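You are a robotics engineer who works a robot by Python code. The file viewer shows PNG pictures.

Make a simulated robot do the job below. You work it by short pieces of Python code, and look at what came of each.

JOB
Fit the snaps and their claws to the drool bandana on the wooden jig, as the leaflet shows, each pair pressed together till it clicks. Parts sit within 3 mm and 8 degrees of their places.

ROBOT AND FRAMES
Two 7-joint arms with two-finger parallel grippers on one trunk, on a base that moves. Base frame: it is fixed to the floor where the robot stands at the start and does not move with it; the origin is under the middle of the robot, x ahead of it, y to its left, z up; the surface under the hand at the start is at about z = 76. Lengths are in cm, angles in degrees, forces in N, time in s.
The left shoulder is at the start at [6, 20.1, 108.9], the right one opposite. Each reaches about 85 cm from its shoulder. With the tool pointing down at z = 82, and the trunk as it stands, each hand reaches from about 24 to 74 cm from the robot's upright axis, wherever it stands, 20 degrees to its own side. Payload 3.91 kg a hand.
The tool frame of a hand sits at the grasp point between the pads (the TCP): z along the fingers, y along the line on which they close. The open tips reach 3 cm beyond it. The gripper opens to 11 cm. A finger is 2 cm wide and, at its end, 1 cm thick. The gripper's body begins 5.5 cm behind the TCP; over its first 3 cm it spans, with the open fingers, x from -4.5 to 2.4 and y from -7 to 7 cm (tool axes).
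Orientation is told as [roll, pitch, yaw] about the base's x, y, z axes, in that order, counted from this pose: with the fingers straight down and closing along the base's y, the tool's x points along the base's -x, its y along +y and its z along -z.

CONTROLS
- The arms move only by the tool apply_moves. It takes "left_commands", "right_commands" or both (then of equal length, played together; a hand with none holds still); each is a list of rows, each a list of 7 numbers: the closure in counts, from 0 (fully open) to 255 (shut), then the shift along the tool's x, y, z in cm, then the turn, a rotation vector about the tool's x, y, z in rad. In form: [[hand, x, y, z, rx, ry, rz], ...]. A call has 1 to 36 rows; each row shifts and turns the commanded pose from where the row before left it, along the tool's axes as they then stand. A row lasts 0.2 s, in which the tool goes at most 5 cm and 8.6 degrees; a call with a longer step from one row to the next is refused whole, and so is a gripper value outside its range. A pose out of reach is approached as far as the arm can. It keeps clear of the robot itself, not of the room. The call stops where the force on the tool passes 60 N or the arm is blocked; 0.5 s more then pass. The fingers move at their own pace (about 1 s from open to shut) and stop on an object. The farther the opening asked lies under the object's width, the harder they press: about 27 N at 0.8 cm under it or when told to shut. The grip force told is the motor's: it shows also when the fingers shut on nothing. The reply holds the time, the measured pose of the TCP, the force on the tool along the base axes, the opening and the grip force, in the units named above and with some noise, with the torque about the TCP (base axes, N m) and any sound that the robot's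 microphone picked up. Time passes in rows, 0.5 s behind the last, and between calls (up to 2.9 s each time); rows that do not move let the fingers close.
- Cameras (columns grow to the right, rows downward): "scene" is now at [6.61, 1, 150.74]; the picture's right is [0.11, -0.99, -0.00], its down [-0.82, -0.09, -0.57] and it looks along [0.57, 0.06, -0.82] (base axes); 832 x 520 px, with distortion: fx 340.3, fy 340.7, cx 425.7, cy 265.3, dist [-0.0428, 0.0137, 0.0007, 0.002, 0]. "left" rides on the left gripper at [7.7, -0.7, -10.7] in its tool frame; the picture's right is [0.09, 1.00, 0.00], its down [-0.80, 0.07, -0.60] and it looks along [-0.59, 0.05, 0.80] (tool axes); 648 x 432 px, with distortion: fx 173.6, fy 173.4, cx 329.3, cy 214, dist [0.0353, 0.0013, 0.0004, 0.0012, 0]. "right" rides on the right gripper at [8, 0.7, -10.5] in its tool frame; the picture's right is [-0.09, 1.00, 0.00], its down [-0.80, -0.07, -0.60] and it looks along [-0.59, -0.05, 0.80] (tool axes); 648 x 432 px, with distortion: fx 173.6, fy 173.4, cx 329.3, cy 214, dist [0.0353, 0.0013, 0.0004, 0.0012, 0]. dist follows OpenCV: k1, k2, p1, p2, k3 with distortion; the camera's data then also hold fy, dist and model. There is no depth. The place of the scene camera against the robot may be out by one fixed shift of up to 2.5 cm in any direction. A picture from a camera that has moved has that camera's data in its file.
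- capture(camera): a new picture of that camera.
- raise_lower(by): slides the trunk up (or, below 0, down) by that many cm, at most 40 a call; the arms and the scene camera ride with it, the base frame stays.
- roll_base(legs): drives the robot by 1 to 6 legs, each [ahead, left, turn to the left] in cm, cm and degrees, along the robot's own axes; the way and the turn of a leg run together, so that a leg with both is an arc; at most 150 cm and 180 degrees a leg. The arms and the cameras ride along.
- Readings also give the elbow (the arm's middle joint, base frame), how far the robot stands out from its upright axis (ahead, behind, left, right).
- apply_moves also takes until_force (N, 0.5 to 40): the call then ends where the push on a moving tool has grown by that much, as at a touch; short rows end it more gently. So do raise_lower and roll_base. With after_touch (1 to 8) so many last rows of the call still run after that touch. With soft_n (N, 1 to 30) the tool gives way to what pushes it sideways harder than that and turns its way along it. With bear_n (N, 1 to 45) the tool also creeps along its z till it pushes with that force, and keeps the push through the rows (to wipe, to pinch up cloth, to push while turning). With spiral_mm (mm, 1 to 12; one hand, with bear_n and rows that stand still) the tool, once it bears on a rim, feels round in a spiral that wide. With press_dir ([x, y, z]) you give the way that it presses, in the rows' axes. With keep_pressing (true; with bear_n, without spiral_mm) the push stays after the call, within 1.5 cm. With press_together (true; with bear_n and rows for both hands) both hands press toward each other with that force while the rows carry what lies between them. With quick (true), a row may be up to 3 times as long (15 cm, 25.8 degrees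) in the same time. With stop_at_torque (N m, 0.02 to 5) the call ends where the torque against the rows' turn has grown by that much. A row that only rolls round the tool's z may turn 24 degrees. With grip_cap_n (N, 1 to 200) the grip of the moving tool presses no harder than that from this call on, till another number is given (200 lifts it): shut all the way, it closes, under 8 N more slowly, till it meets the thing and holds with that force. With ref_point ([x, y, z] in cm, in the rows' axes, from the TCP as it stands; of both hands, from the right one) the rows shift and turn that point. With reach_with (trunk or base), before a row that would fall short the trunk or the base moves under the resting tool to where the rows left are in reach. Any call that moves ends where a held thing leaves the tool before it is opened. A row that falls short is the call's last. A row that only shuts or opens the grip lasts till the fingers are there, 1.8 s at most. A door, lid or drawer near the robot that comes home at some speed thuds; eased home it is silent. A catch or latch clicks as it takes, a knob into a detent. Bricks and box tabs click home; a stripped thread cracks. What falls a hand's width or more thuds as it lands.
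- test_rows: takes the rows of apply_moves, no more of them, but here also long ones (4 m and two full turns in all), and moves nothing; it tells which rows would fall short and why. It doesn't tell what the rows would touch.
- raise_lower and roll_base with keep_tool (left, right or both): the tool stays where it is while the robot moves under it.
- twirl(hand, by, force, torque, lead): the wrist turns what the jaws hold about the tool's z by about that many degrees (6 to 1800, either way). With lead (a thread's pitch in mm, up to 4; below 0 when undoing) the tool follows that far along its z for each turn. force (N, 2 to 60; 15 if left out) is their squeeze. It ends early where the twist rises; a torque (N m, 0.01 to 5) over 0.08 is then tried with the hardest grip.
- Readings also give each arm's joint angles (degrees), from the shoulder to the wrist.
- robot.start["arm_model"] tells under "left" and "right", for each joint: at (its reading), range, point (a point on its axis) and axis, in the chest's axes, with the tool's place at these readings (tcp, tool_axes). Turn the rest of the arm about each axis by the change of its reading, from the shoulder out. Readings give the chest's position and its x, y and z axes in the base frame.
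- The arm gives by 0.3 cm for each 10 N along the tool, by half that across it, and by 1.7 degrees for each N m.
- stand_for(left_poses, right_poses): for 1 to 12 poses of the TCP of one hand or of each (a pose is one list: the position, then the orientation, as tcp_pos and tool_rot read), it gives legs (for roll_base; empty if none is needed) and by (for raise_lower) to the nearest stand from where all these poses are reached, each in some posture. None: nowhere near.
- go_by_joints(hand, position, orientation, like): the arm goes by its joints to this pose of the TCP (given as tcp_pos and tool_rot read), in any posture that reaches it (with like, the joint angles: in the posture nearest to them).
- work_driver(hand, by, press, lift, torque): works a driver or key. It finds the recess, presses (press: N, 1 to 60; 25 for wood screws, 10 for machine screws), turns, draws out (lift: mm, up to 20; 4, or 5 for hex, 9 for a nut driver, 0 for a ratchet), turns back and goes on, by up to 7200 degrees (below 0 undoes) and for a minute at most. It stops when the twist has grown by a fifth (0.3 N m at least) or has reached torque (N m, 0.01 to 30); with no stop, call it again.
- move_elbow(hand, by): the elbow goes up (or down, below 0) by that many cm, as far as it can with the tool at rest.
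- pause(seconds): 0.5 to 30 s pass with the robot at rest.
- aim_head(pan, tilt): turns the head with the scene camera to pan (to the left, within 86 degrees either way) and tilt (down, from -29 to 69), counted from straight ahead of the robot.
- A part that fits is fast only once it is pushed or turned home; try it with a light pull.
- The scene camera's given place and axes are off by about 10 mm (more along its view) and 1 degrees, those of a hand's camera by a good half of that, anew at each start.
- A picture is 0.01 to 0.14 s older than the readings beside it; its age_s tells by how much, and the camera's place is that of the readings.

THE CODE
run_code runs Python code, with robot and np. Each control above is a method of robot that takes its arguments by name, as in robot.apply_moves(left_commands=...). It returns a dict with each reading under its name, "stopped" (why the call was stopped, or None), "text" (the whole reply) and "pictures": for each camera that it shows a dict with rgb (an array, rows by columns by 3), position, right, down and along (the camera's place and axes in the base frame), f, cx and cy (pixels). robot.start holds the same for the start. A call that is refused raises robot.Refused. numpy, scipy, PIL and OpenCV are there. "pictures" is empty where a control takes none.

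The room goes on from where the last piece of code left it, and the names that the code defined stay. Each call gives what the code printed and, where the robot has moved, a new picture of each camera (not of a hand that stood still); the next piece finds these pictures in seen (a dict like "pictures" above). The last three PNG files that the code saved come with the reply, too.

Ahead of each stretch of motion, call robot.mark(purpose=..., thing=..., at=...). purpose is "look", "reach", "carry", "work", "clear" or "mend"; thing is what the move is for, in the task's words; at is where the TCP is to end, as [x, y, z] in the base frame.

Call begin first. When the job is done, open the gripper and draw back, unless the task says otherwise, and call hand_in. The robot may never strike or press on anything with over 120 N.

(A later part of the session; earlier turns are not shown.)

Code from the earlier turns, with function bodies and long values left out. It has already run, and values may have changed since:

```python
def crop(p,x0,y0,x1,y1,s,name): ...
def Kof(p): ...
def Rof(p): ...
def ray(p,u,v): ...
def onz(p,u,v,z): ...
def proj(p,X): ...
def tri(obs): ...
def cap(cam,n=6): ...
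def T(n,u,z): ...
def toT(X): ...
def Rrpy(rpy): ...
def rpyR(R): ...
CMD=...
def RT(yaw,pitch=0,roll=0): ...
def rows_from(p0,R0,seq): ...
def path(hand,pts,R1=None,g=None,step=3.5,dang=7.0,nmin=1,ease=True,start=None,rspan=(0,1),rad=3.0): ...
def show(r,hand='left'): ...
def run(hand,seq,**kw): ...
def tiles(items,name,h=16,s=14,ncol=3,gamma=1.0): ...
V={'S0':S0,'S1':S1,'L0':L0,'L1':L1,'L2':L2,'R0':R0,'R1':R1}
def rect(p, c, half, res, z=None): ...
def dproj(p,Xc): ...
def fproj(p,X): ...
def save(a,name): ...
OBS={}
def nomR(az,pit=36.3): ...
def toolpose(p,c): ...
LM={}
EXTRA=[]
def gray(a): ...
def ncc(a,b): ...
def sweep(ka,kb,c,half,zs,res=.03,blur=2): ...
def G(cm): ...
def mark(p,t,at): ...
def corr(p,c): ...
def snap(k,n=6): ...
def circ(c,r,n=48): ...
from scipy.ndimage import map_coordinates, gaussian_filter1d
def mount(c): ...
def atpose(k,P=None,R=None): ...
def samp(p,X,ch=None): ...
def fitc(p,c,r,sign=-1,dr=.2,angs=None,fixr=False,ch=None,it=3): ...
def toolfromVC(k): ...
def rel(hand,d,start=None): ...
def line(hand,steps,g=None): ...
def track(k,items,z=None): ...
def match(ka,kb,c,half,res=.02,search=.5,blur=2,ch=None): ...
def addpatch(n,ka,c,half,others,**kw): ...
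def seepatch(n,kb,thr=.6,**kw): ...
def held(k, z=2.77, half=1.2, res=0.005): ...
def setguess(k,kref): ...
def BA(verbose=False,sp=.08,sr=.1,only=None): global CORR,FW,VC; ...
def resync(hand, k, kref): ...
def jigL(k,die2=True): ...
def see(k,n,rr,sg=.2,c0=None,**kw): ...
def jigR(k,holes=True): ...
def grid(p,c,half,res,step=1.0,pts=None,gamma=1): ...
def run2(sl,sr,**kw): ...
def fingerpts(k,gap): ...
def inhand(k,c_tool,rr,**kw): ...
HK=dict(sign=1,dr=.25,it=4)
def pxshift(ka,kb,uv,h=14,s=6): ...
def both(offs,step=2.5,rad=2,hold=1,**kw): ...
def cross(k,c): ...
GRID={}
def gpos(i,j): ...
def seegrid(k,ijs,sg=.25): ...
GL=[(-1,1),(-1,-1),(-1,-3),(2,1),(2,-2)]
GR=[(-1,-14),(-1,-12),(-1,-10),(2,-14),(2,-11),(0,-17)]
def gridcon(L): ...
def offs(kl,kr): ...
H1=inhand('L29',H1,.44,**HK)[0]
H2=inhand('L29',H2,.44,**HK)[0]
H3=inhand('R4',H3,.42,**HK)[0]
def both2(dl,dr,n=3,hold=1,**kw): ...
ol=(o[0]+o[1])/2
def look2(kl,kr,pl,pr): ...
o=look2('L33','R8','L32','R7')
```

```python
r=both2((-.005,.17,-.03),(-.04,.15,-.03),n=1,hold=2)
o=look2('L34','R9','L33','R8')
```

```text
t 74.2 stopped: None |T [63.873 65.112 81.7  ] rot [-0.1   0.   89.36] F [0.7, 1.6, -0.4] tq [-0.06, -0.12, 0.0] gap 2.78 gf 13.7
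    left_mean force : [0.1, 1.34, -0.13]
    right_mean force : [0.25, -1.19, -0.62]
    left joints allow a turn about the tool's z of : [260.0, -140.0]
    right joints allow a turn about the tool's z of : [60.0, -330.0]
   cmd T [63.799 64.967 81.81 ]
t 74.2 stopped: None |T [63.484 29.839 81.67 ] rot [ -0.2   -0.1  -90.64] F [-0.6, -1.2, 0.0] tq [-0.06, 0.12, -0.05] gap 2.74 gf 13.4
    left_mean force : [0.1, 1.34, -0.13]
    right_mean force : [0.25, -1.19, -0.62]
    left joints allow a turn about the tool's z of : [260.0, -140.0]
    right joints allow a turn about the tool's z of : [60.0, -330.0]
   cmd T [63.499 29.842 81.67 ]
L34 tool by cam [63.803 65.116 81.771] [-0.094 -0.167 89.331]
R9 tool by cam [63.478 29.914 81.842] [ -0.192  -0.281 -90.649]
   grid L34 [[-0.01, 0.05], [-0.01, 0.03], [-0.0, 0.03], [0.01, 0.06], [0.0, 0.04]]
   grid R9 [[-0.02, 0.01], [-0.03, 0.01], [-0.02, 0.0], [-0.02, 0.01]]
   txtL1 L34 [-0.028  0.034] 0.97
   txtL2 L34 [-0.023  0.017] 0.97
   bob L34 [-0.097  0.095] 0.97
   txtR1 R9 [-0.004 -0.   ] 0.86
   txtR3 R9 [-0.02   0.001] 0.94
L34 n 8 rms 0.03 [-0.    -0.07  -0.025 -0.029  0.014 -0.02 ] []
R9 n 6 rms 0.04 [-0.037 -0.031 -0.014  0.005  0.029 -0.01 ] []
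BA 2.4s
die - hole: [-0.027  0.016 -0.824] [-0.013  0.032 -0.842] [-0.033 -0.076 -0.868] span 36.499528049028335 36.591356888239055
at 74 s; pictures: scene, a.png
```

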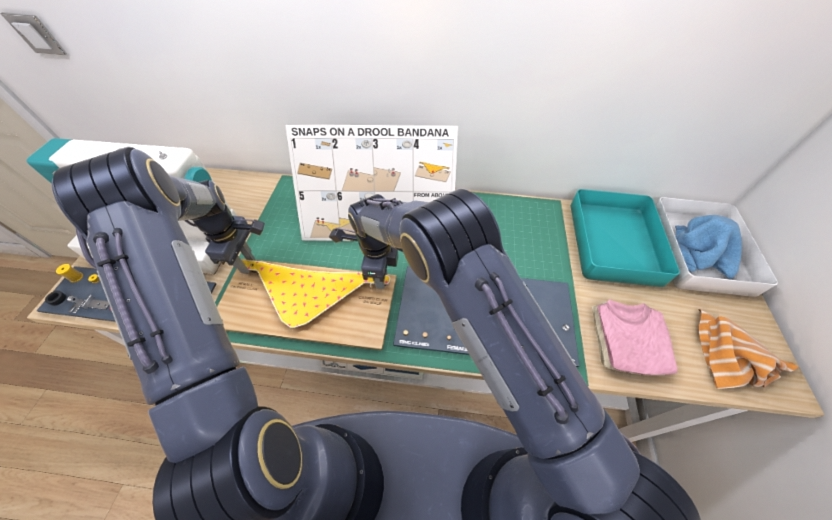

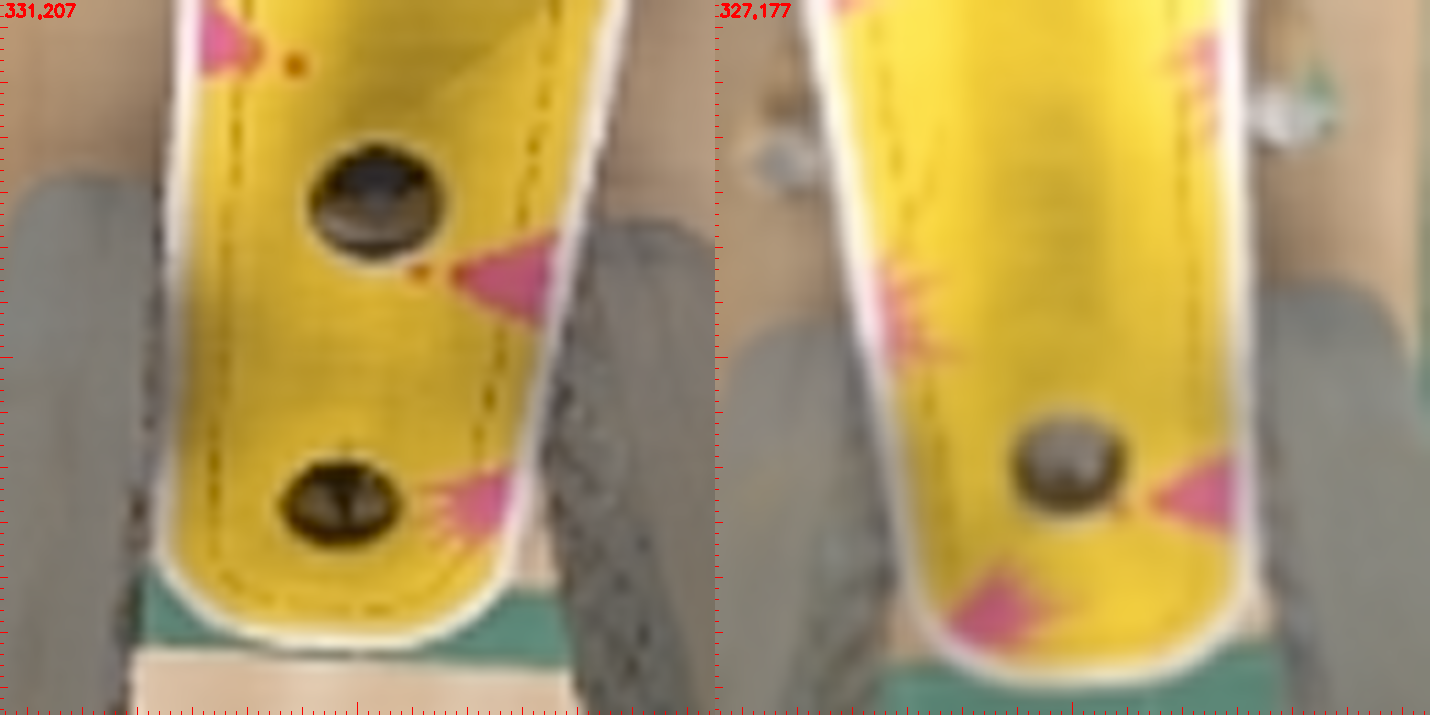

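```python
r=both2((-.015,.015,-.45),(-.02,0,-.48),n=5,hold=3)
o=look2('L35','R10','L34','R9')
print([pxshift('L34','L35',uv) for uv in ((388,60),(434,84),(359,106),(560,22))],[pxshift('R9','R10',uv) for uv in ((292,74),(239,45))])
```

```text
t 75.9 stopped: None |T [63.824 65.101 81.32 ] rot [-0.1   0.   89.36] F [0.1, 0.5, -0.5] tq [-0.01, -0.06, -0.07] gap 2.78 gf 13.9
    left_mean force : [0.22, 0.78, -0.01]
    right_mean force : [-0.1, -0.62, 0.18]
    left joints allow a turn about the tool's z of : [260.0, -140.0]
    right joints allow a turn about the tool's z of : [60.0, -330.0]
   cmd T [63.784 64.982 81.36 ]
t 75.9 stopped: None |T [63.38 29.98 81.11] rot [ -0.2    0.   -90.64] F [0.5, -0.5, 0.4] tq [0.03, 0.1, -0.05] gap 2.74 gf 13.2
    left_mean force : [0.22, 0.78, -0.01]
    right_mean force : [-0.1, -0.62, 0.18]
    left joints allow a turn about the tool's z of : [260.0, -140.0]
    right joints allow a turn about the tool's z of : [60.0, -330.0]
   cmd T [63.479 29.842 81.19 ]
L35 tool by cam [63.832 64.956 81.264] [-0.033 -0.258 89.255]
R10 tool by cam [63.37  29.905 81.39 ] [ -0.154  -0.198 -90.704]
   grid L35 [[-0.04, 0.01], [-0.04, 0.02], [-0.03, 0.02], [-0.05, 0.02], [-0.04, 0.03]]
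   grid R10 [[-0.02, 0.04], [-0.01, 0.02], [-0.02, 0.0], [-0.02, 0.04]]
   txtL1 L35 [-0.023  0.004] 0.97
   txtL2 L35 [-0.021  0.003] 0.98
   bob L35 [-0.025 -0.137] 0.71
   txtR1 R10 [0.009 0.004] 0.89
   txtR3 R10 [0.004 0.015] 0.96
L35 n 8 rms 0.14 [ 0.024  0.069  0.047 -0.004 -0.015 -0.03 ] []
R10 n 6 rms 0.05 [ 0.031 -0.045 -0.012 -0.008 -0.002 -0.009] []
BA 1.7s
die - hole: [-0.058  0.023 -0.404] [-0.04   0.038 -0.416] [-0.007 -0.07  -0.42 ] span 36.49695848096979 36.589376595905925
[(np.float64(0.0), np.float64(0.0), 1.0), (np.float64(0.0), np.float64(0.0), 1.0), (np.float64(0.0), np.float64(0.0), 1.0), (np.float64(0.0), np.float64(0.0), 1.0)] [(np.float64(0.0), np.float64(0.0), 1.0), (np.float64(0.0), np.float64(0.0), 1.0)]
at 76 s; pictures: scene, right, left, a.png
```

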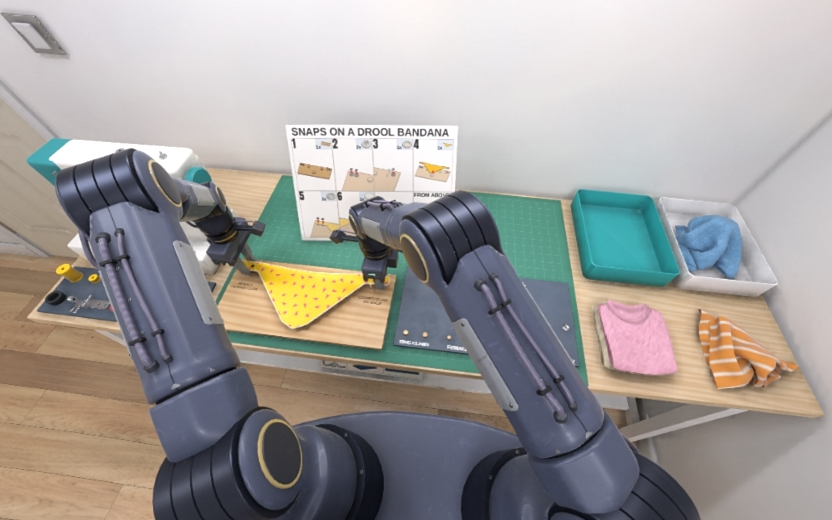

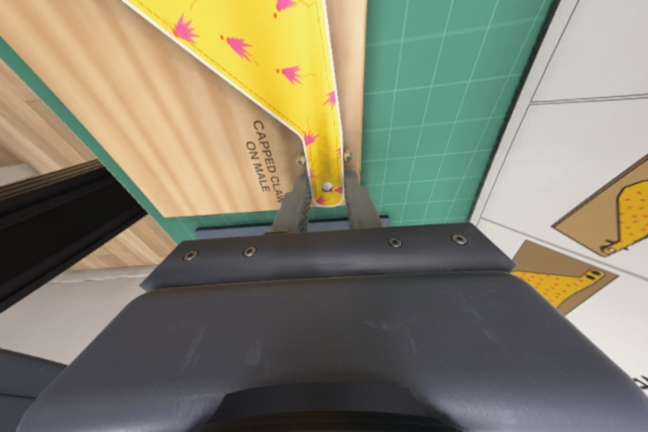

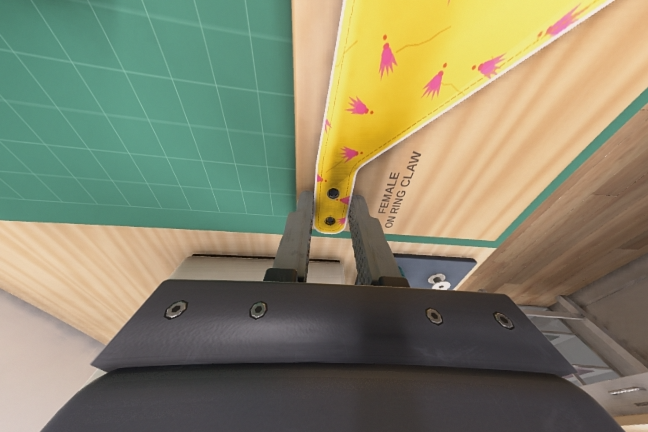

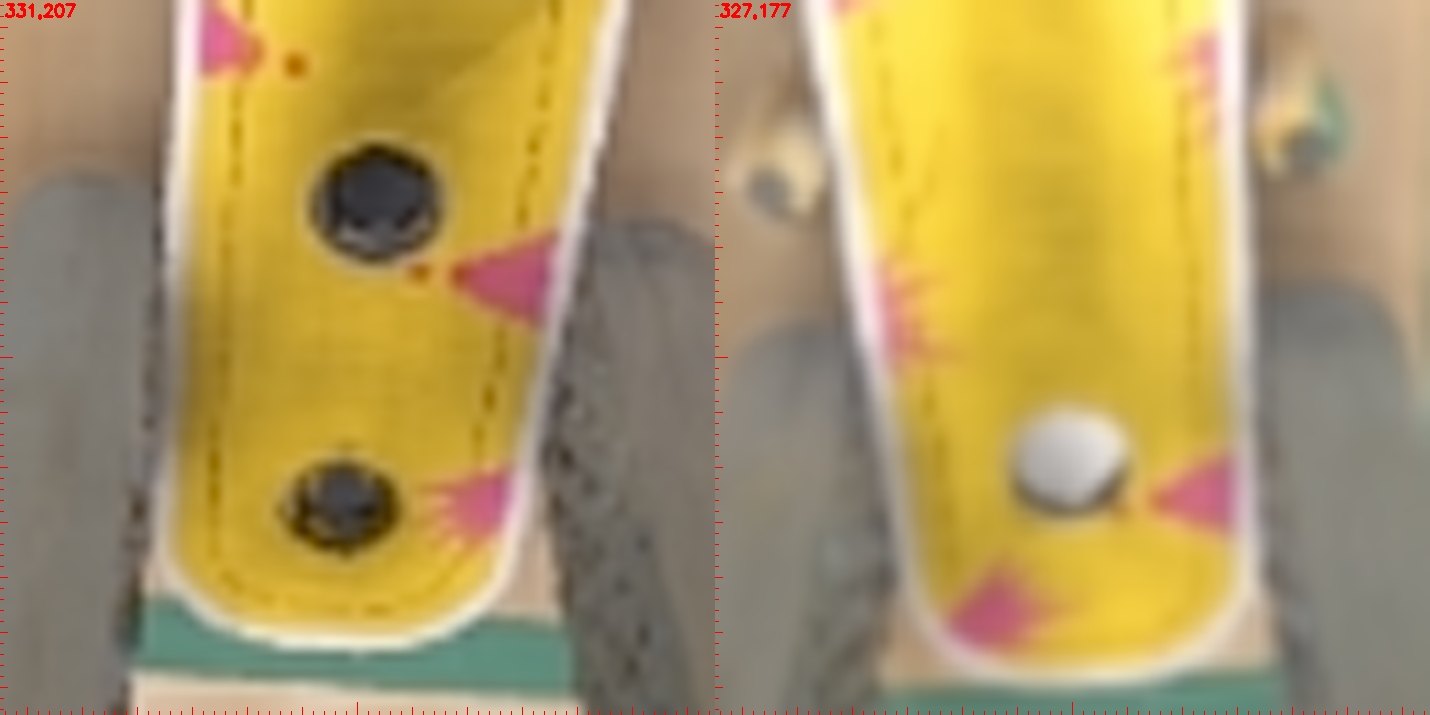

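```python
OBS.pop(('L35','bob'))
r=both2((-.04,.01,-.11),(0,0,-.11),n=2,hold=3)
def look2(kl,kr,pl,pr):
    snap(kl);snap(kr);setguess(kl,pl);setguess(kr,pr)
    seegrid(kl,GL);seegrid(kr,GR)
    for n in ('txtL1','txtL2'): seepatch(n,kl,blur=3)
    for n in ('txtR1','txtR3'): seepatch(n,kr,blur=3)
    BA(only=[kl,kr])
    tiles([(V[kl],331,207),(V[kr],327,177)],'a.png',h=32,s=11,ncol=2,gamma=.8)
    return offs(kl,kr)
o=look2('L36','R11','L35','R10')
```

```text
t 77.0 stopped: None |T [63.848 65.086 81.35 ] rot [-0.1   0.1  89.36] F [0.4, 1.5, 3.4] tq [-0.07, 0.01, 0.01] gap 2.78 gf 13.3
    left_mean force : [1.19, 1.66, 2.89]
    right_mean force : [-0.63, -2.82, 4.85]
    left joints allow a turn about the tool's z of : [260.0, -140.0]
    right joints allow a turn about the tool's z of : [60.0, -330.0]
   cmd T [63.744 64.992 81.25 ]
t 77.0 stopped: None |T [63.408 29.996 81.1  ] rot [ -0.2   -0.1  -90.54] F [0.1, -3.1, 5.5] tq [0.01, 0.08, 0.02] gap 2.74 gf 13.0
    left_mean force : [1.19, 1.66, 2.89]
    right_mean force : [-0.63, -2.82, 4.85]
    left joints allow a turn about the tool's z of : [260.0, -140.0]
    right joints allow a turn about the tool's z of : [60.0, -330.0]
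   cmd T [63.479 29.842 81.08 ]
L36 tool by cam [63.748 65.131 81.323] [-0.043 -0.245 89.364]
R11 tool by cam [63.395 29.916 81.38 ] [ -0.177  -0.195 -90.552]
   grid L36 [[-0.0, -0.07], [-0.01, -0.04], [-0.02, -0.0], [-0.05, -0.1], [-0.08, -0.04]]
   grid R11 [[-0.07, 0.04], [-0.04, -0.0], [-0.03, -0.04], [-0.09, 0.01]]
   txtL1 L36 [ 0.097 -0.046] 0.96
   txtL2 L36 [ 0.09  -0.022] 0.97
   txtR1 R11 [0.024 0.024] 0.89
   txtR3 R11 [0.02  0.048] 0.95
L36 n 7 rms 0.04 [ 0.    -0.076 -0.012 -0.041 -0.011  0.026] []
R11 n 6 rms 0.05 [ 0.029 -0.04  -0.01  -0.007 -0.004 -0.01 ] []
BA 2.2s
die - hole: [ 0.026  0.008 -0.394] [ 0.036  0.023 -0.408] [-0.03  -0.083 -0.411] span 36.50015700733819 36.59118717804129
at 77 s; pictures: scene, a.png
```

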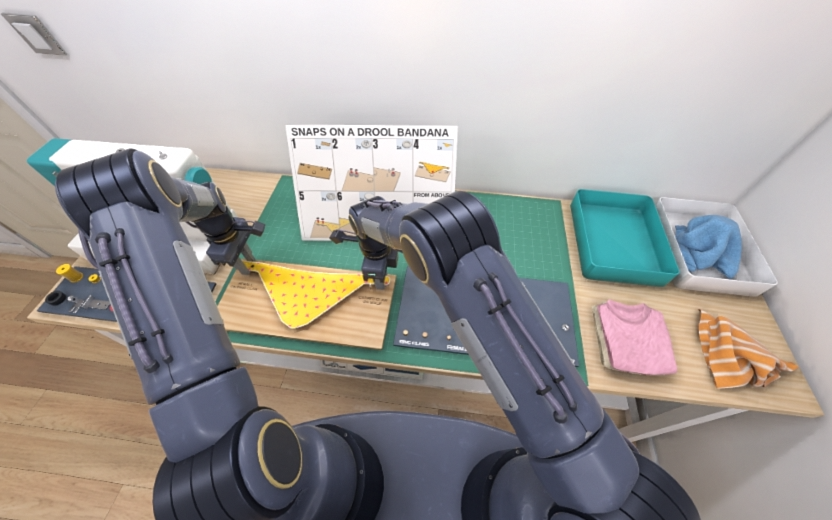

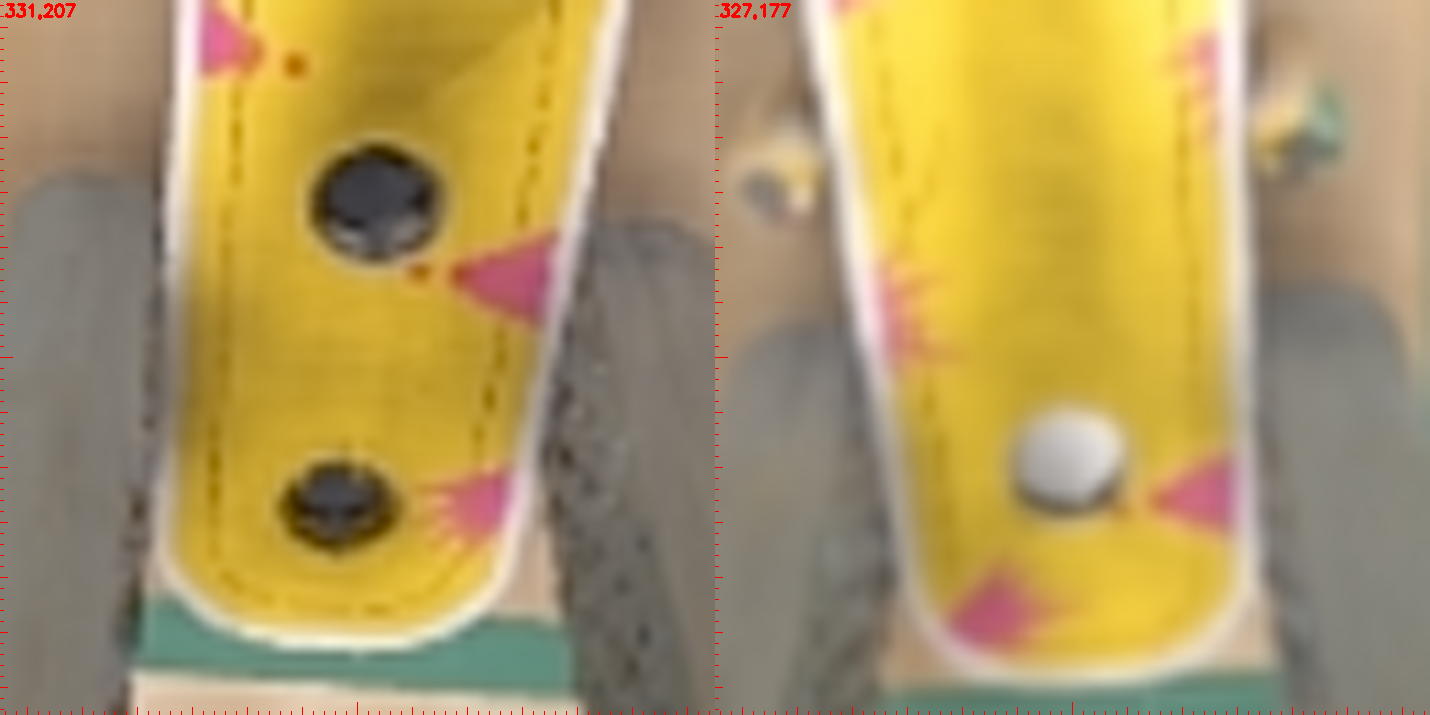

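```python
mark("clear","drool bandana",CMD['left'][0]+[0,0,4])
r=run2(line('left',[(0,0,0)],g=G(4.0)),line('right',[(0,0,0)],g=G(4.0)))
r=both2((0,0,3.2),(0,0,3.2),n=3,hold=0)
snap('L37');snap('R12');setguess('L37','L36');setguess('R12','R11')
seegrid('L37',GL);seegrid('R12',GR)
for n in ('txtL1','txtL2','bob'): seepatch(n,'L37',blur=3)
for n in ('txtR1','txtR2','txtR3'): seepatch(n,'R12',blur=3)
BA(only=['L37','R12'])
for k,n in (('L37','die1'),('L37','die2'),('R12','rim3')):
    c,ra,e=fitc(VC[k],LM[n]+[0,0,.4],.44,ch=(1,0,-1),**HK);print(n,toT(c-LM[n]),ra,e)
tiles([(V['L37'],331,187),(V['R12'],327,165)],'a.png',h=32,s=11,ncol=2,gamma=.8)
```

```text
t 78.2 stopped: None |T [63.647 65.02  81.12 ] rot [ 0.    0.2  89.36] F [-0.4, 0.8, 0.1] tq [0.0, 0.03, 0.0] gap 3.96 gf 0.0
    left_mean force : [0.1, 0.44, 1.33]
    right_mean force : [0.34, -0.05, 0.24]
    left joints allow a turn about the tool's z of : [260.0, -140.0]
    right joints allow a turn about the tool's z of : [60.0, -330.0]
   cmd T [63.744 64.992 81.25 ]
t 78.2 stopped: None |T [63.375 29.958 81.12 ] rot [ -0.3   -0.2  -90.64] F [0.4, -0.3, -0.5] tq [-0.03, -0.02, 0.0] gap 3.98 gf 0.1
    left_mean force : [0.1, 0.44, 1.33]
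    right_mean force : [0.34, -0.05, 0.24]
    left joints allow a turn about the tool's z of : [260.0, -140.0]
    right joints allow a turn about the tool's z of : [60.0, -330.0]
   cmd T [63.479 29.842 81.08 ]
t 79.2 stopped: None |T [63.647 65.112 84.3  ] rot [ 0.    0.2  89.36] F [-0.7, 0.1, 0.4] tq [0.01, 0.02, 0.05] gap 3.96 gf 0.1
    left joints allow a turn about the tool's z of : [260.0, -140.0]
    right joints allow a turn about the tool's z of : [60.0, -330.0]
   cmd T [63.744 64.992 84.45 ]
t 79.2 stopped: None |T [63.539 30.097 84.22 ] rot [ -0.2   -0.2  -90.64] F [-0.6, -0.5, 0.0] tq [0.02, 0.0, -0.04] gap 3.98 gf 0.1
    left joints allow a turn about the tool's z of : [260.0, -140.0]
    right joints allow a turn about the tool's z of : [60.0, -330.0]
   cmd T [63.479 29.842 84.28 ]
L37 tool by cam [63.667 65.03  84.318] [ 0.022 -0.055 89.374]
R12 tool by cam [63.474 29.917 84.337] [ -0.254  -0.242 -90.752]
   grid L37 [[0.11, 0.13], [0.11, 0.07], [0.11, 0.01], [0.21, 0.13], [0.2, 0.05]]
   grid R12 [[0.07, -0.11], [0.07, -0.05], [0.08, -0.0], [0.17, -0.12]]
   txtL1 L37 [-0.022  0.124] 0.87
   txtL2 L37 [-0.012  0.07 ] 0.96
   bob L37 [-0.155  0.267] 0.98
   txtR1 R12 [-0.024 -0.068] 0.83
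   txtR2 R12 [-0.031 -0.106] 0.36
   txtR3 R12 [-0.047 -0.078] 0.93
L37 n 8 rms 0.02 [ 0.038 -0.009 -0.002  0.003 -0.011 -0.02 ] []
R12 n 6 rms 0.07 [-0.044  0.019  0.035  0.006  0.036  0.097] []
BA 1.6s
die1 [-0.021 -0.008  0.4  ] 0.4205911931745587 0.012980255946657296
die2 [-0.032  0.013  0.4  ] 0.45523779993478486 0.007074781933130138
rim3 [0.018 0.053 0.4  ] 0.4655141739968858 0.006446921392821967
at 79 s; pictures: scene, right, left, a.png
```

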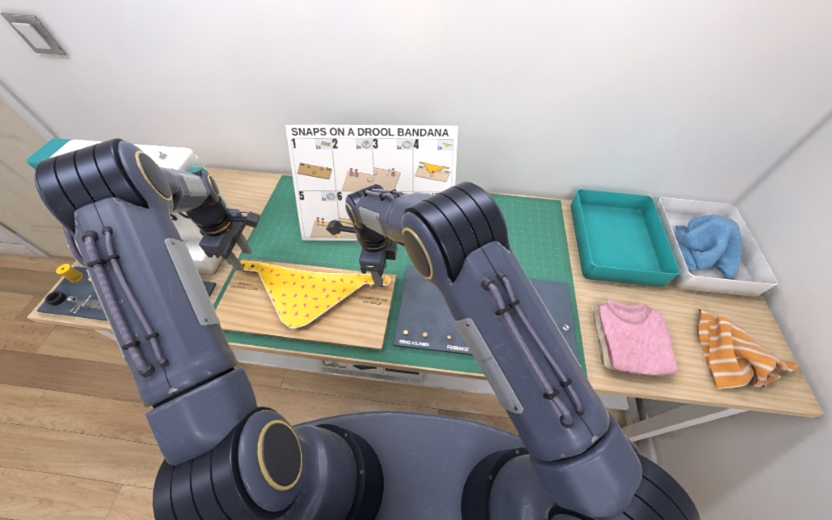

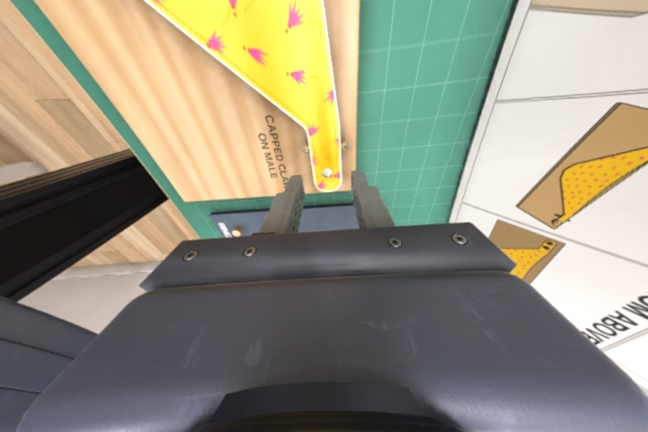

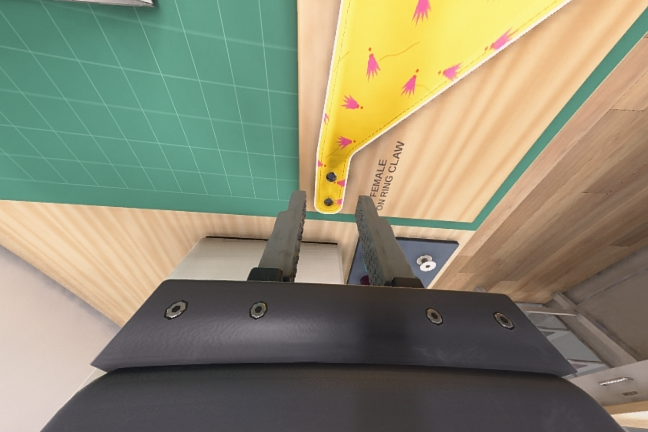

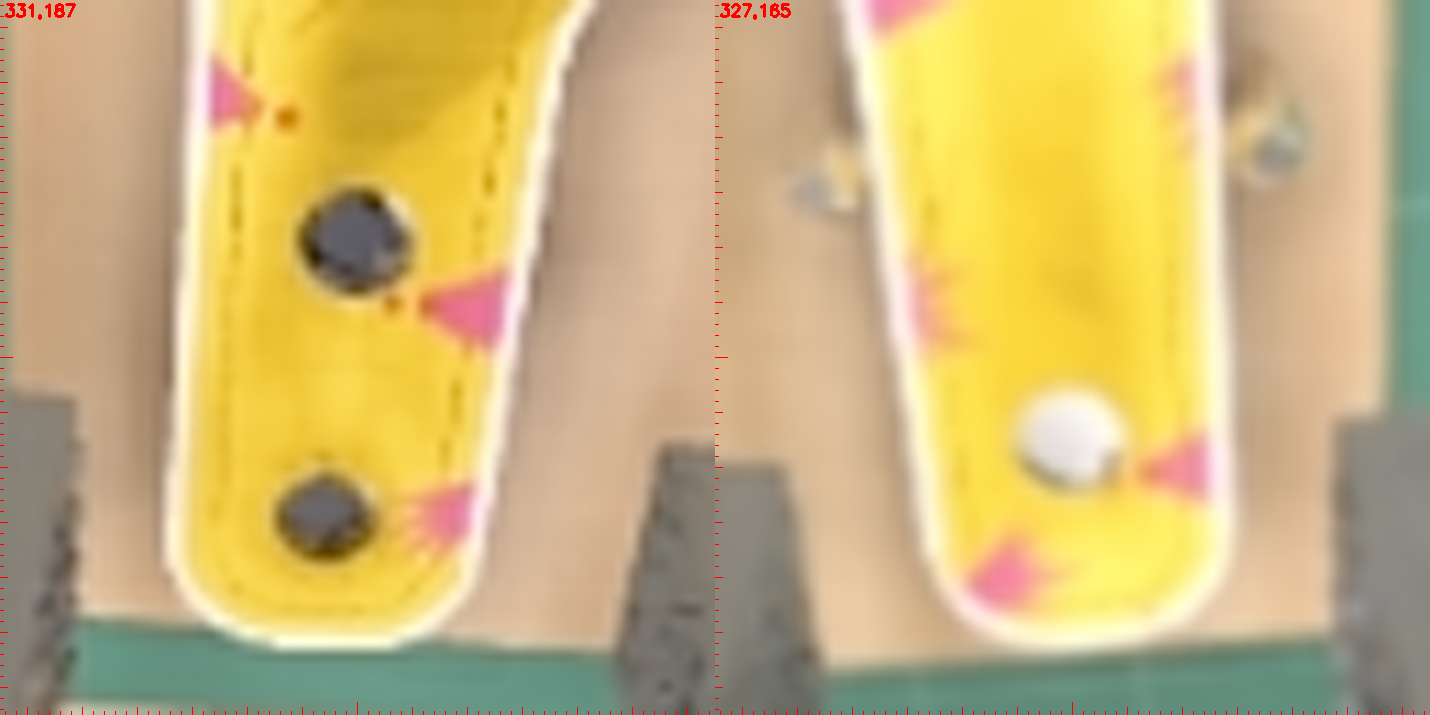

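```python
m=toT(LM['x1']);P0=toT(CMD['left'][0]);Q0=toT(CMD['right'][0]);print(m,toT(LM['o2']),toT(LM['x2']))
mark("reach","first female snap",T(m[0],m[1],80.1))
sl=path('left',[T(P0[0]-1,P0[1]-4,87),T(55,28,87),T(m[0]-.15,m[1]-.15,86),T(m[0]-.15,m[1]-.15,m[2]+3.75)],RT(0),G(2.2),step=4.5,rspan=(.03,.85),rad=3)
sr=path('right',[T(Q0[0]-2,Q0[1]-6,89),T(45,-36,98)],RT(-25),G(4.0),step=4.6,rad=6)
print(len(sl),len(sr),min(np.linalg.norm(a[0]-sr[min(i,len(sr)-1)][0]) for i,a in enumerate(sl)))
r=run2(sl+[sl[-1]]*2,sr)
p=snap('L38')
MAT4=(('cap',.77),('p4',.41),('p3',.41),('x2',.73))
track('L38',MAT4+(('x1',.72),))
addpatch('tM','L2',(48.35,-4.85,77.03),(.6,1.9),['L3','L5','L19','L21','L38'],blur=3)
addpatch('tC','L19',(48.2,-14.6,77.03),(.6,1.9),['L11','L14','L21','L38'],blur=3)
BA(only=['L38'])
P,R=toolfromVC('L38');d=(LM['x1']-P)@R;print('x1 in tool',d,toT(P),toT(LM['tM']),toT(LM['tC']),toT(LM['x1']),toT(LM['o2']),toT(toolfromVC('L4')[0]),toT(toolfromVC('L14')[0]))
tiles([(p,332,200)],'a.png',h=30,s=14,ncol=1,gamma=1)
```

```text
[49.398 -8.444 77.237] [49.256 -1.85  77.287] [ 56.374 -15.203  77.267]
21 18 30.9967228445987
t 84.7 stopped: None |T [49.3   -8.676 80.69 ] rot [0.   0.   0.16] F [-1.4, 0.2, 0.6] tq [0.01, 0.02, 0.0] gap 2.17 gf 0.0
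    left_mean force : [0.21, 0.13, -0.31]
    right_mean force : [0.09, 0.22, -0.07]
    left joints allow a turn about the tool's z of : [260.0, -140.0]
    right joints allow a turn about the tool's z of : [240.0, -160.0]
   cmd T [49.248 -8.594 80.987]
t 84.7 stopped: None |T [ 44.886 -35.885  98.08 ] rot [  0.1    0.3  -24.94] F [0.1, -0.7, 0.6] tq [0.0, 0.01, 0.0] gap 3.98 gf 0.2
    left_mean force : [0.21, 0.13, -0.31]
    right_mean force : [0.09, 0.22, -0.07]
    left joints allow a turn about the tool's z of : [260.0, -140.0]
    right joints allow a turn about the tool's z of : [240.0, -160.0]
   cmd T [ 45. -36.  98.]
L38 tool by cam [49.227 -8.783 80.766] [ 0.151 -0.176  0.081]
   cap [ 0.027 -0.098] 0.761 0.028
   p4 [0.031 0.016] 0.417 0.017
   p3 [0.045 0.034] 0.424 0.02
   x2 [ 0.049 -0.083] 0.734 0.021
   x1 [ 0.027 -0.063] 0.704 0.039
   tM L3 [-0.004  0.011] 0.99
   tM L5 [-0.004  0.005] 0.99
   tM L19 [0.001 0.01 ] 0.96
   tM L21 [-0.006  0.027] 0.95
   tM L38 [ 0.027 -0.024] 0.94
   tC L11 [-0.013 -0.   ] 0.99
   tC L14 [ 0.008 -0.004] 0.99
   tC L21 [-0.004  0.007] 1.0
   tC L38 [ 0.028 -0.084] 0.99
L38 n 7 rms 0.07 [ 0.017  0.061 -0.047 -0.003  0.001  0.005] []
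BA 1.5s
x1 in tool [-0.159  0.26   3.484] [49.23  -8.719 80.719] [48.342 -4.839 77.047] [ 48.192 -14.595  77.048] [49.399 -8.45  77.236] [49.257 -1.854 77.288] [50.159  4.297 80.04 ] [49.295 -1.831 80.031]
at 85 s; pictures: scene, right, left, a.png
```

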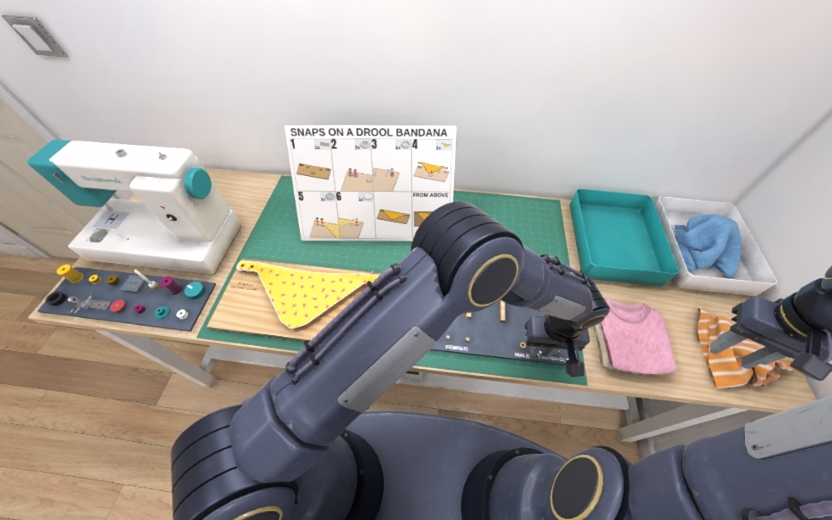

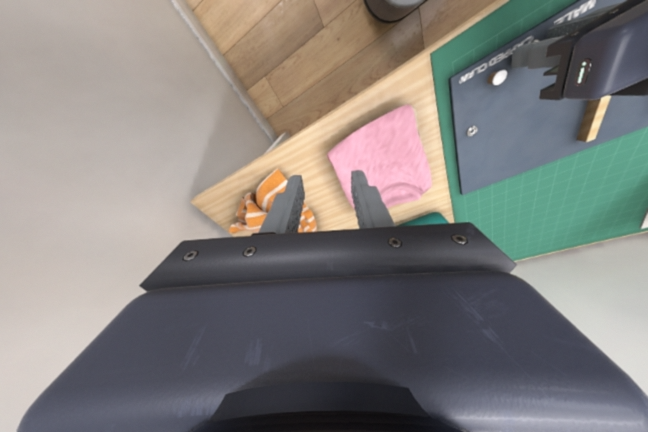

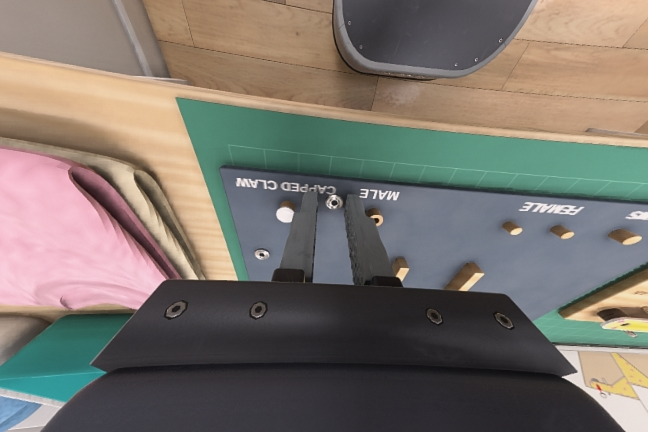

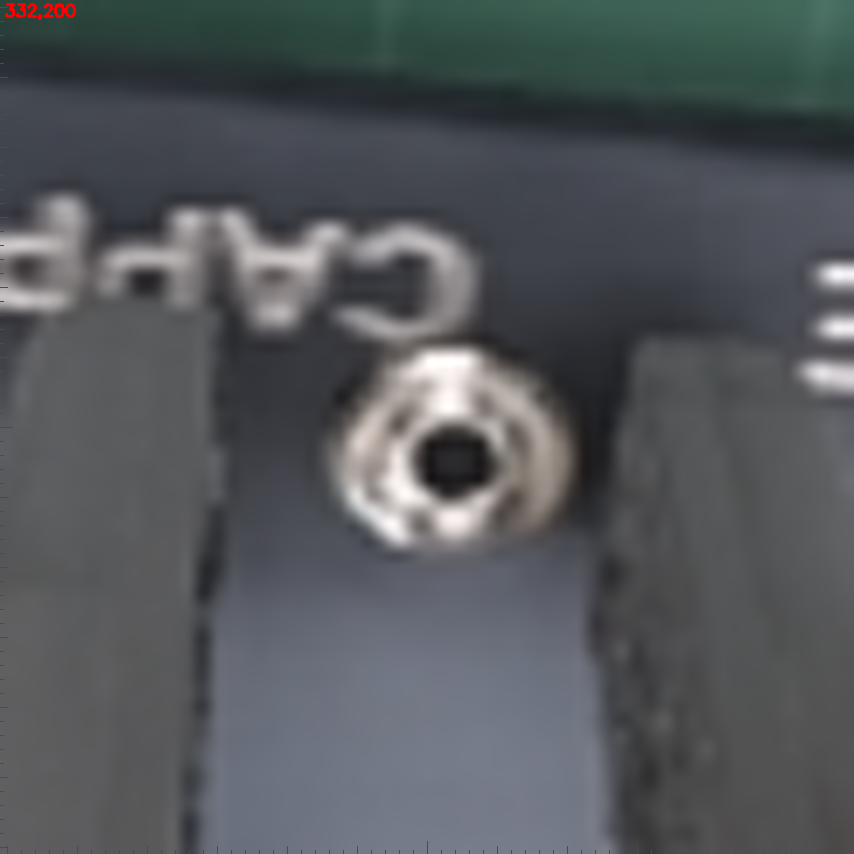

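```python
def matview(k,prev,items,patches=('tM','tC')):
    snap(k);setguess(k,prev);track(k,items)
    for n in patches: seepatch(n,k,blur=3)
    BA(only=[k]);return toolfromVC(k)
dz=P[2]-3-LM['tM'][2]-.04
r=run('left',line('left',[(d[0],d[1]+.02,dz*.3),(0,0,dz*.45),(0,0,dz*.25),(0,0,0)]))
P,R=matview('L39','L38',MAT4+(('x1',.72),));d=(LM['x1']-P)@R;h=P[2]-3-LM['tM'][2];print(d,h)
if h>.065 or np.abs(d[:2]).max()>.08:
    r=run('left',line('left',[(d[0],d[1]+.02,h-.04),(0,0,0)]))
r=run('left',line('left',[(0,0,0)],g=255),grip_cap_n=14)
P,R=matview('L40','L39',MAT4);d=(LM['x1']-P)@R;h=P[2]-3-LM['tM'][2];print(d,h)
print(inhand('L40',(0,0,d[2]),.71,angs=np.r_[-50:51:5,130:231:5],dr=.15),inhand('L40',(0,0,d[2]-.1),.25,sign=1,dr=.15))
tiles([(V['L39'],332,205),(V['L40'],332,205)],'a.png',h=24,s=14,ncol=2,gamma=1)
```

```text
t 85.6 stopped: None |T [49.345 -8.236 80.08 ] rot [0.   0.   0.16] F [0.5, -0.5, -0.5] tq [0.0, 0.04, 0.01] gap 2.17 gf 0.1
    left joints allow a turn about the tool's z of : [260.0, -140.0]
   cmd T [49.406 -8.314 80.355]
L39 tool by cam [49.368 -8.325 80.038] [ 0.091 -0.121  0.109]
   cap [ 0.021 -0.14 ] 0.769 0.014
   p4 [ 0.014 -0.084] 0.412 0.02
   p3 [ 0.021 -0.058] 0.423 0.022
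   x2 [ 0.051 -0.146] 0.736 0.022
   x1 [ 0.022 -0.101] 0.703 0.037
   tM L39 [ 0.006 -0.099] 0.89
   tC L39 [ 0.013 -0.144] 0.98
L39 n 7 rms 0.07 [ 0.026 -0.006  0.012  0.059 -0.023 -0.015] []
BA 1.6s
[ 0.008 -0.14   2.812] 0.004197069330302838
t 86.3 stopped: None |T [49.468 -8.372 80.09 ] rot [0.   0.   0.16] F [-0.2, 0.0, -0.2] tq [0.0, 0.02, 0.01] gap 2.17 gf 0.1
    left joints allow a turn about the tool's z of : [260.0, -140.0]
   cmd T [49.398 -8.434 80.391]
t 87.9 stopped: None |T [49.509 -8.373 80.14 ] rot [0.3  0.2  0.06] F [0.1, -1.3, 1.5] tq [0.0, -0.01, -0.01] gap 1.37 gf 12.5
    left_mean force : [-0.17, 0.02, 0.07]
    right_mean force : [0.08, 0.08, 0.05]
    left joints allow a turn about the tool's z of : [260.0, -140.0]
   cmd T [49.398 -8.434 80.391]
L40 tool by cam [49.626 -8.334 80.108] [ 0.353 -0.175  0.029]
   cap [-0.111 -0.041] 0.767 0.015
   p4 [-0.157 -0.213] 0.414 0.017
   p3 [-0.164 -0.262] 0.409 0.02
   x2 [-0.099 -0.034] 0.735 0.024
   tM L40 [-0.106 -0.072] 0.95
   tC L40 [-0.088 -0.03 ] 0.98
L40 n 6 rms 0.05 [-0.154 -0.016  0.035 -0.024  0.049  0.033] []
BA 3.4s
[ 0.076 -0.075  2.895] 0.08732937189323309
(array([-0.009, -0.026,  2.895]), np.float64(0.703), 0.025) (array([-0.016, -0.023,  2.795]), np.float64(0.251), 0.008)
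at 88 s; pictures: scene, left, a.png
```

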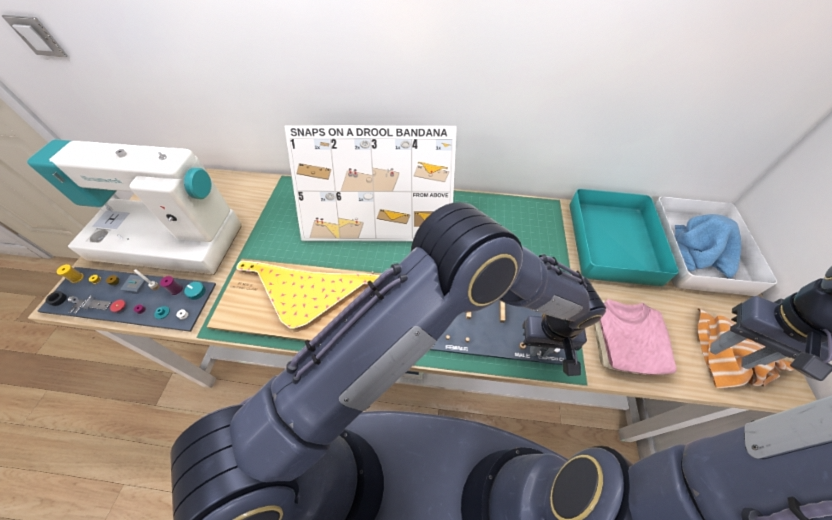

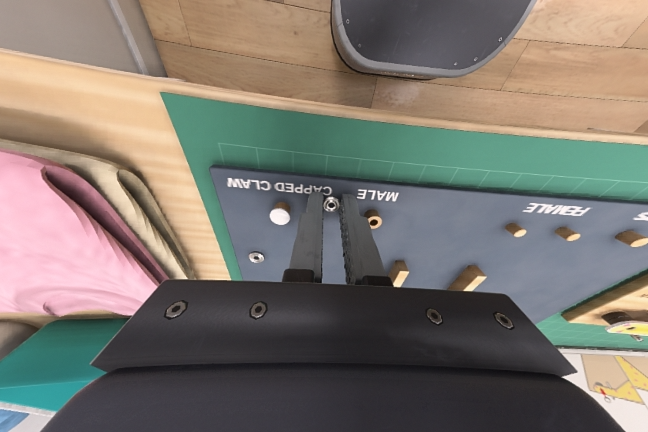

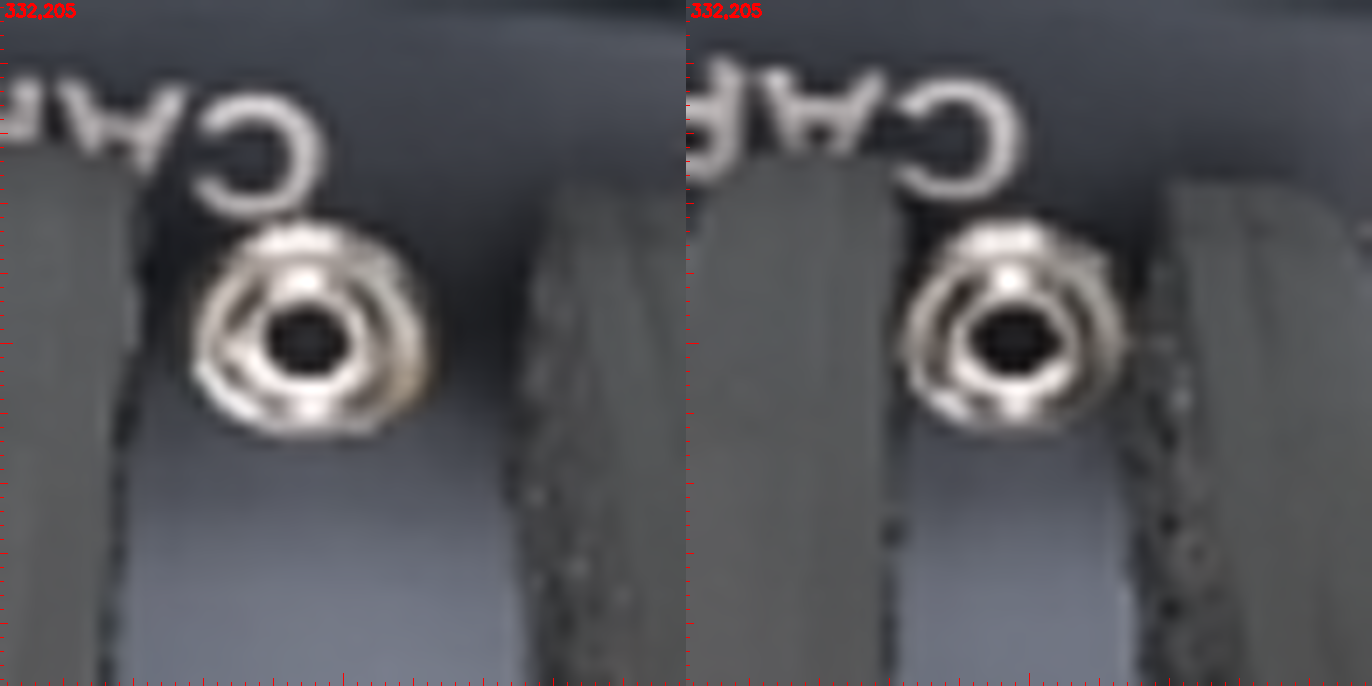

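```python
dd=toT(LM['die1']);mark("carry","first female snap",LM['die1']+[0,0,3.5])
r=run('left',line('left',[(0,0,-.6),(0,0,-1.2)]))
snap('L41');print(inhand('L41',(0,0,2.795),.25,sign=1,dr=.15));s=pxshift('L40','L41',(331,205),h=6,s=4);print(s)
if 1.3<r['left_finger_gap']<1.45 and abs(s[1])<1:
    P0=toT(CMD['left'][0])
    seq=path('left',[T(P0[0],P0[1],85),T(55,28,86.5),T(dd[0]-.05,dd[1]-.1,86),T(dd[0]-.05,dd[1]-.1,83.1)],RT(80),step=4.2,rspan=(.05,.9),rad=3)
    r=run('left',seq+[seq[-1]]*2)
    def leftview(k,prev=None):
        snap(k)
        if prev: setguess(k,prev)
        seegrid(k,GL)
        for n in ('txtL1','txtL2'): seepatch(n,k,blur=3)
        seepatch('bob',k,blur=3,thr=.95)
        BA(only=[k]);return toolfromVC(k)
    P,R=leftview('L42');d=(LM['die1']-P)@R;print(d)
    tiles([(V['L41'],332,200),(V['L42'],332,195)],'a.png',h=28,s=12,ncol=2,gamma=1)
```

```text
t 88.7 stopped: None |T [49.582 -8.336 82.11 ] rot [0.3  0.2  0.06] F [0.1, -0.3, -0.8] tq [-0.01, -0.01, 0.0] gap 1.37 gf 12.6
    left joints allow a turn about the tool's z of : [260.0, -140.0]
   cmd T [49.398 -8.434 82.191]
L41 tool by cam [49.433 -8.39  81.959] [0.363 0.045 0.011]
(array([-0.021, -0.021,  2.795]), np.float64(0.259), 0.011)
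(np.float64(0.0), np.float64(0.0), 0.92)
t 94.4 stopped: None |T [63.746 66.498 83.07 ] rot [ 0.2  -0.1  79.76] F [-0.3, 0.0, -0.3] tq [0.01, -0.03, -0.02] gap 1.37 gf 13.1
    left_mean force : [-0.16, -0.04, 0.14]
    right_mean force : [0.01, -0.06, -0.04]
    left joints allow a turn about the tool's z of : [240.0, -150.0]
   cmd T [63.783 66.286 83.1  ]
L42 tool by cam [63.751 66.456 83.072] [ 0.267 -0.285 79.667]
   grid L42 [[0.0, 0.01], [-0.01, 0.01], [-0.01, -0.01], [-0.02, 0.01]]
   txtL1 L42 [0.02  0.032] 0.96
   txtL2 L42 [0.011 0.026] 0.97
   bob L42 [-0.004  0.067] 0.98
L42 n 7 rms 0.04 [-0.016 -0.011  0.011 -0.036 -0.033  0.055] []
BA 2.1s
[ 0.052 -0.121  4.583]
at 94 s; pictures: scene, left, a.png
```

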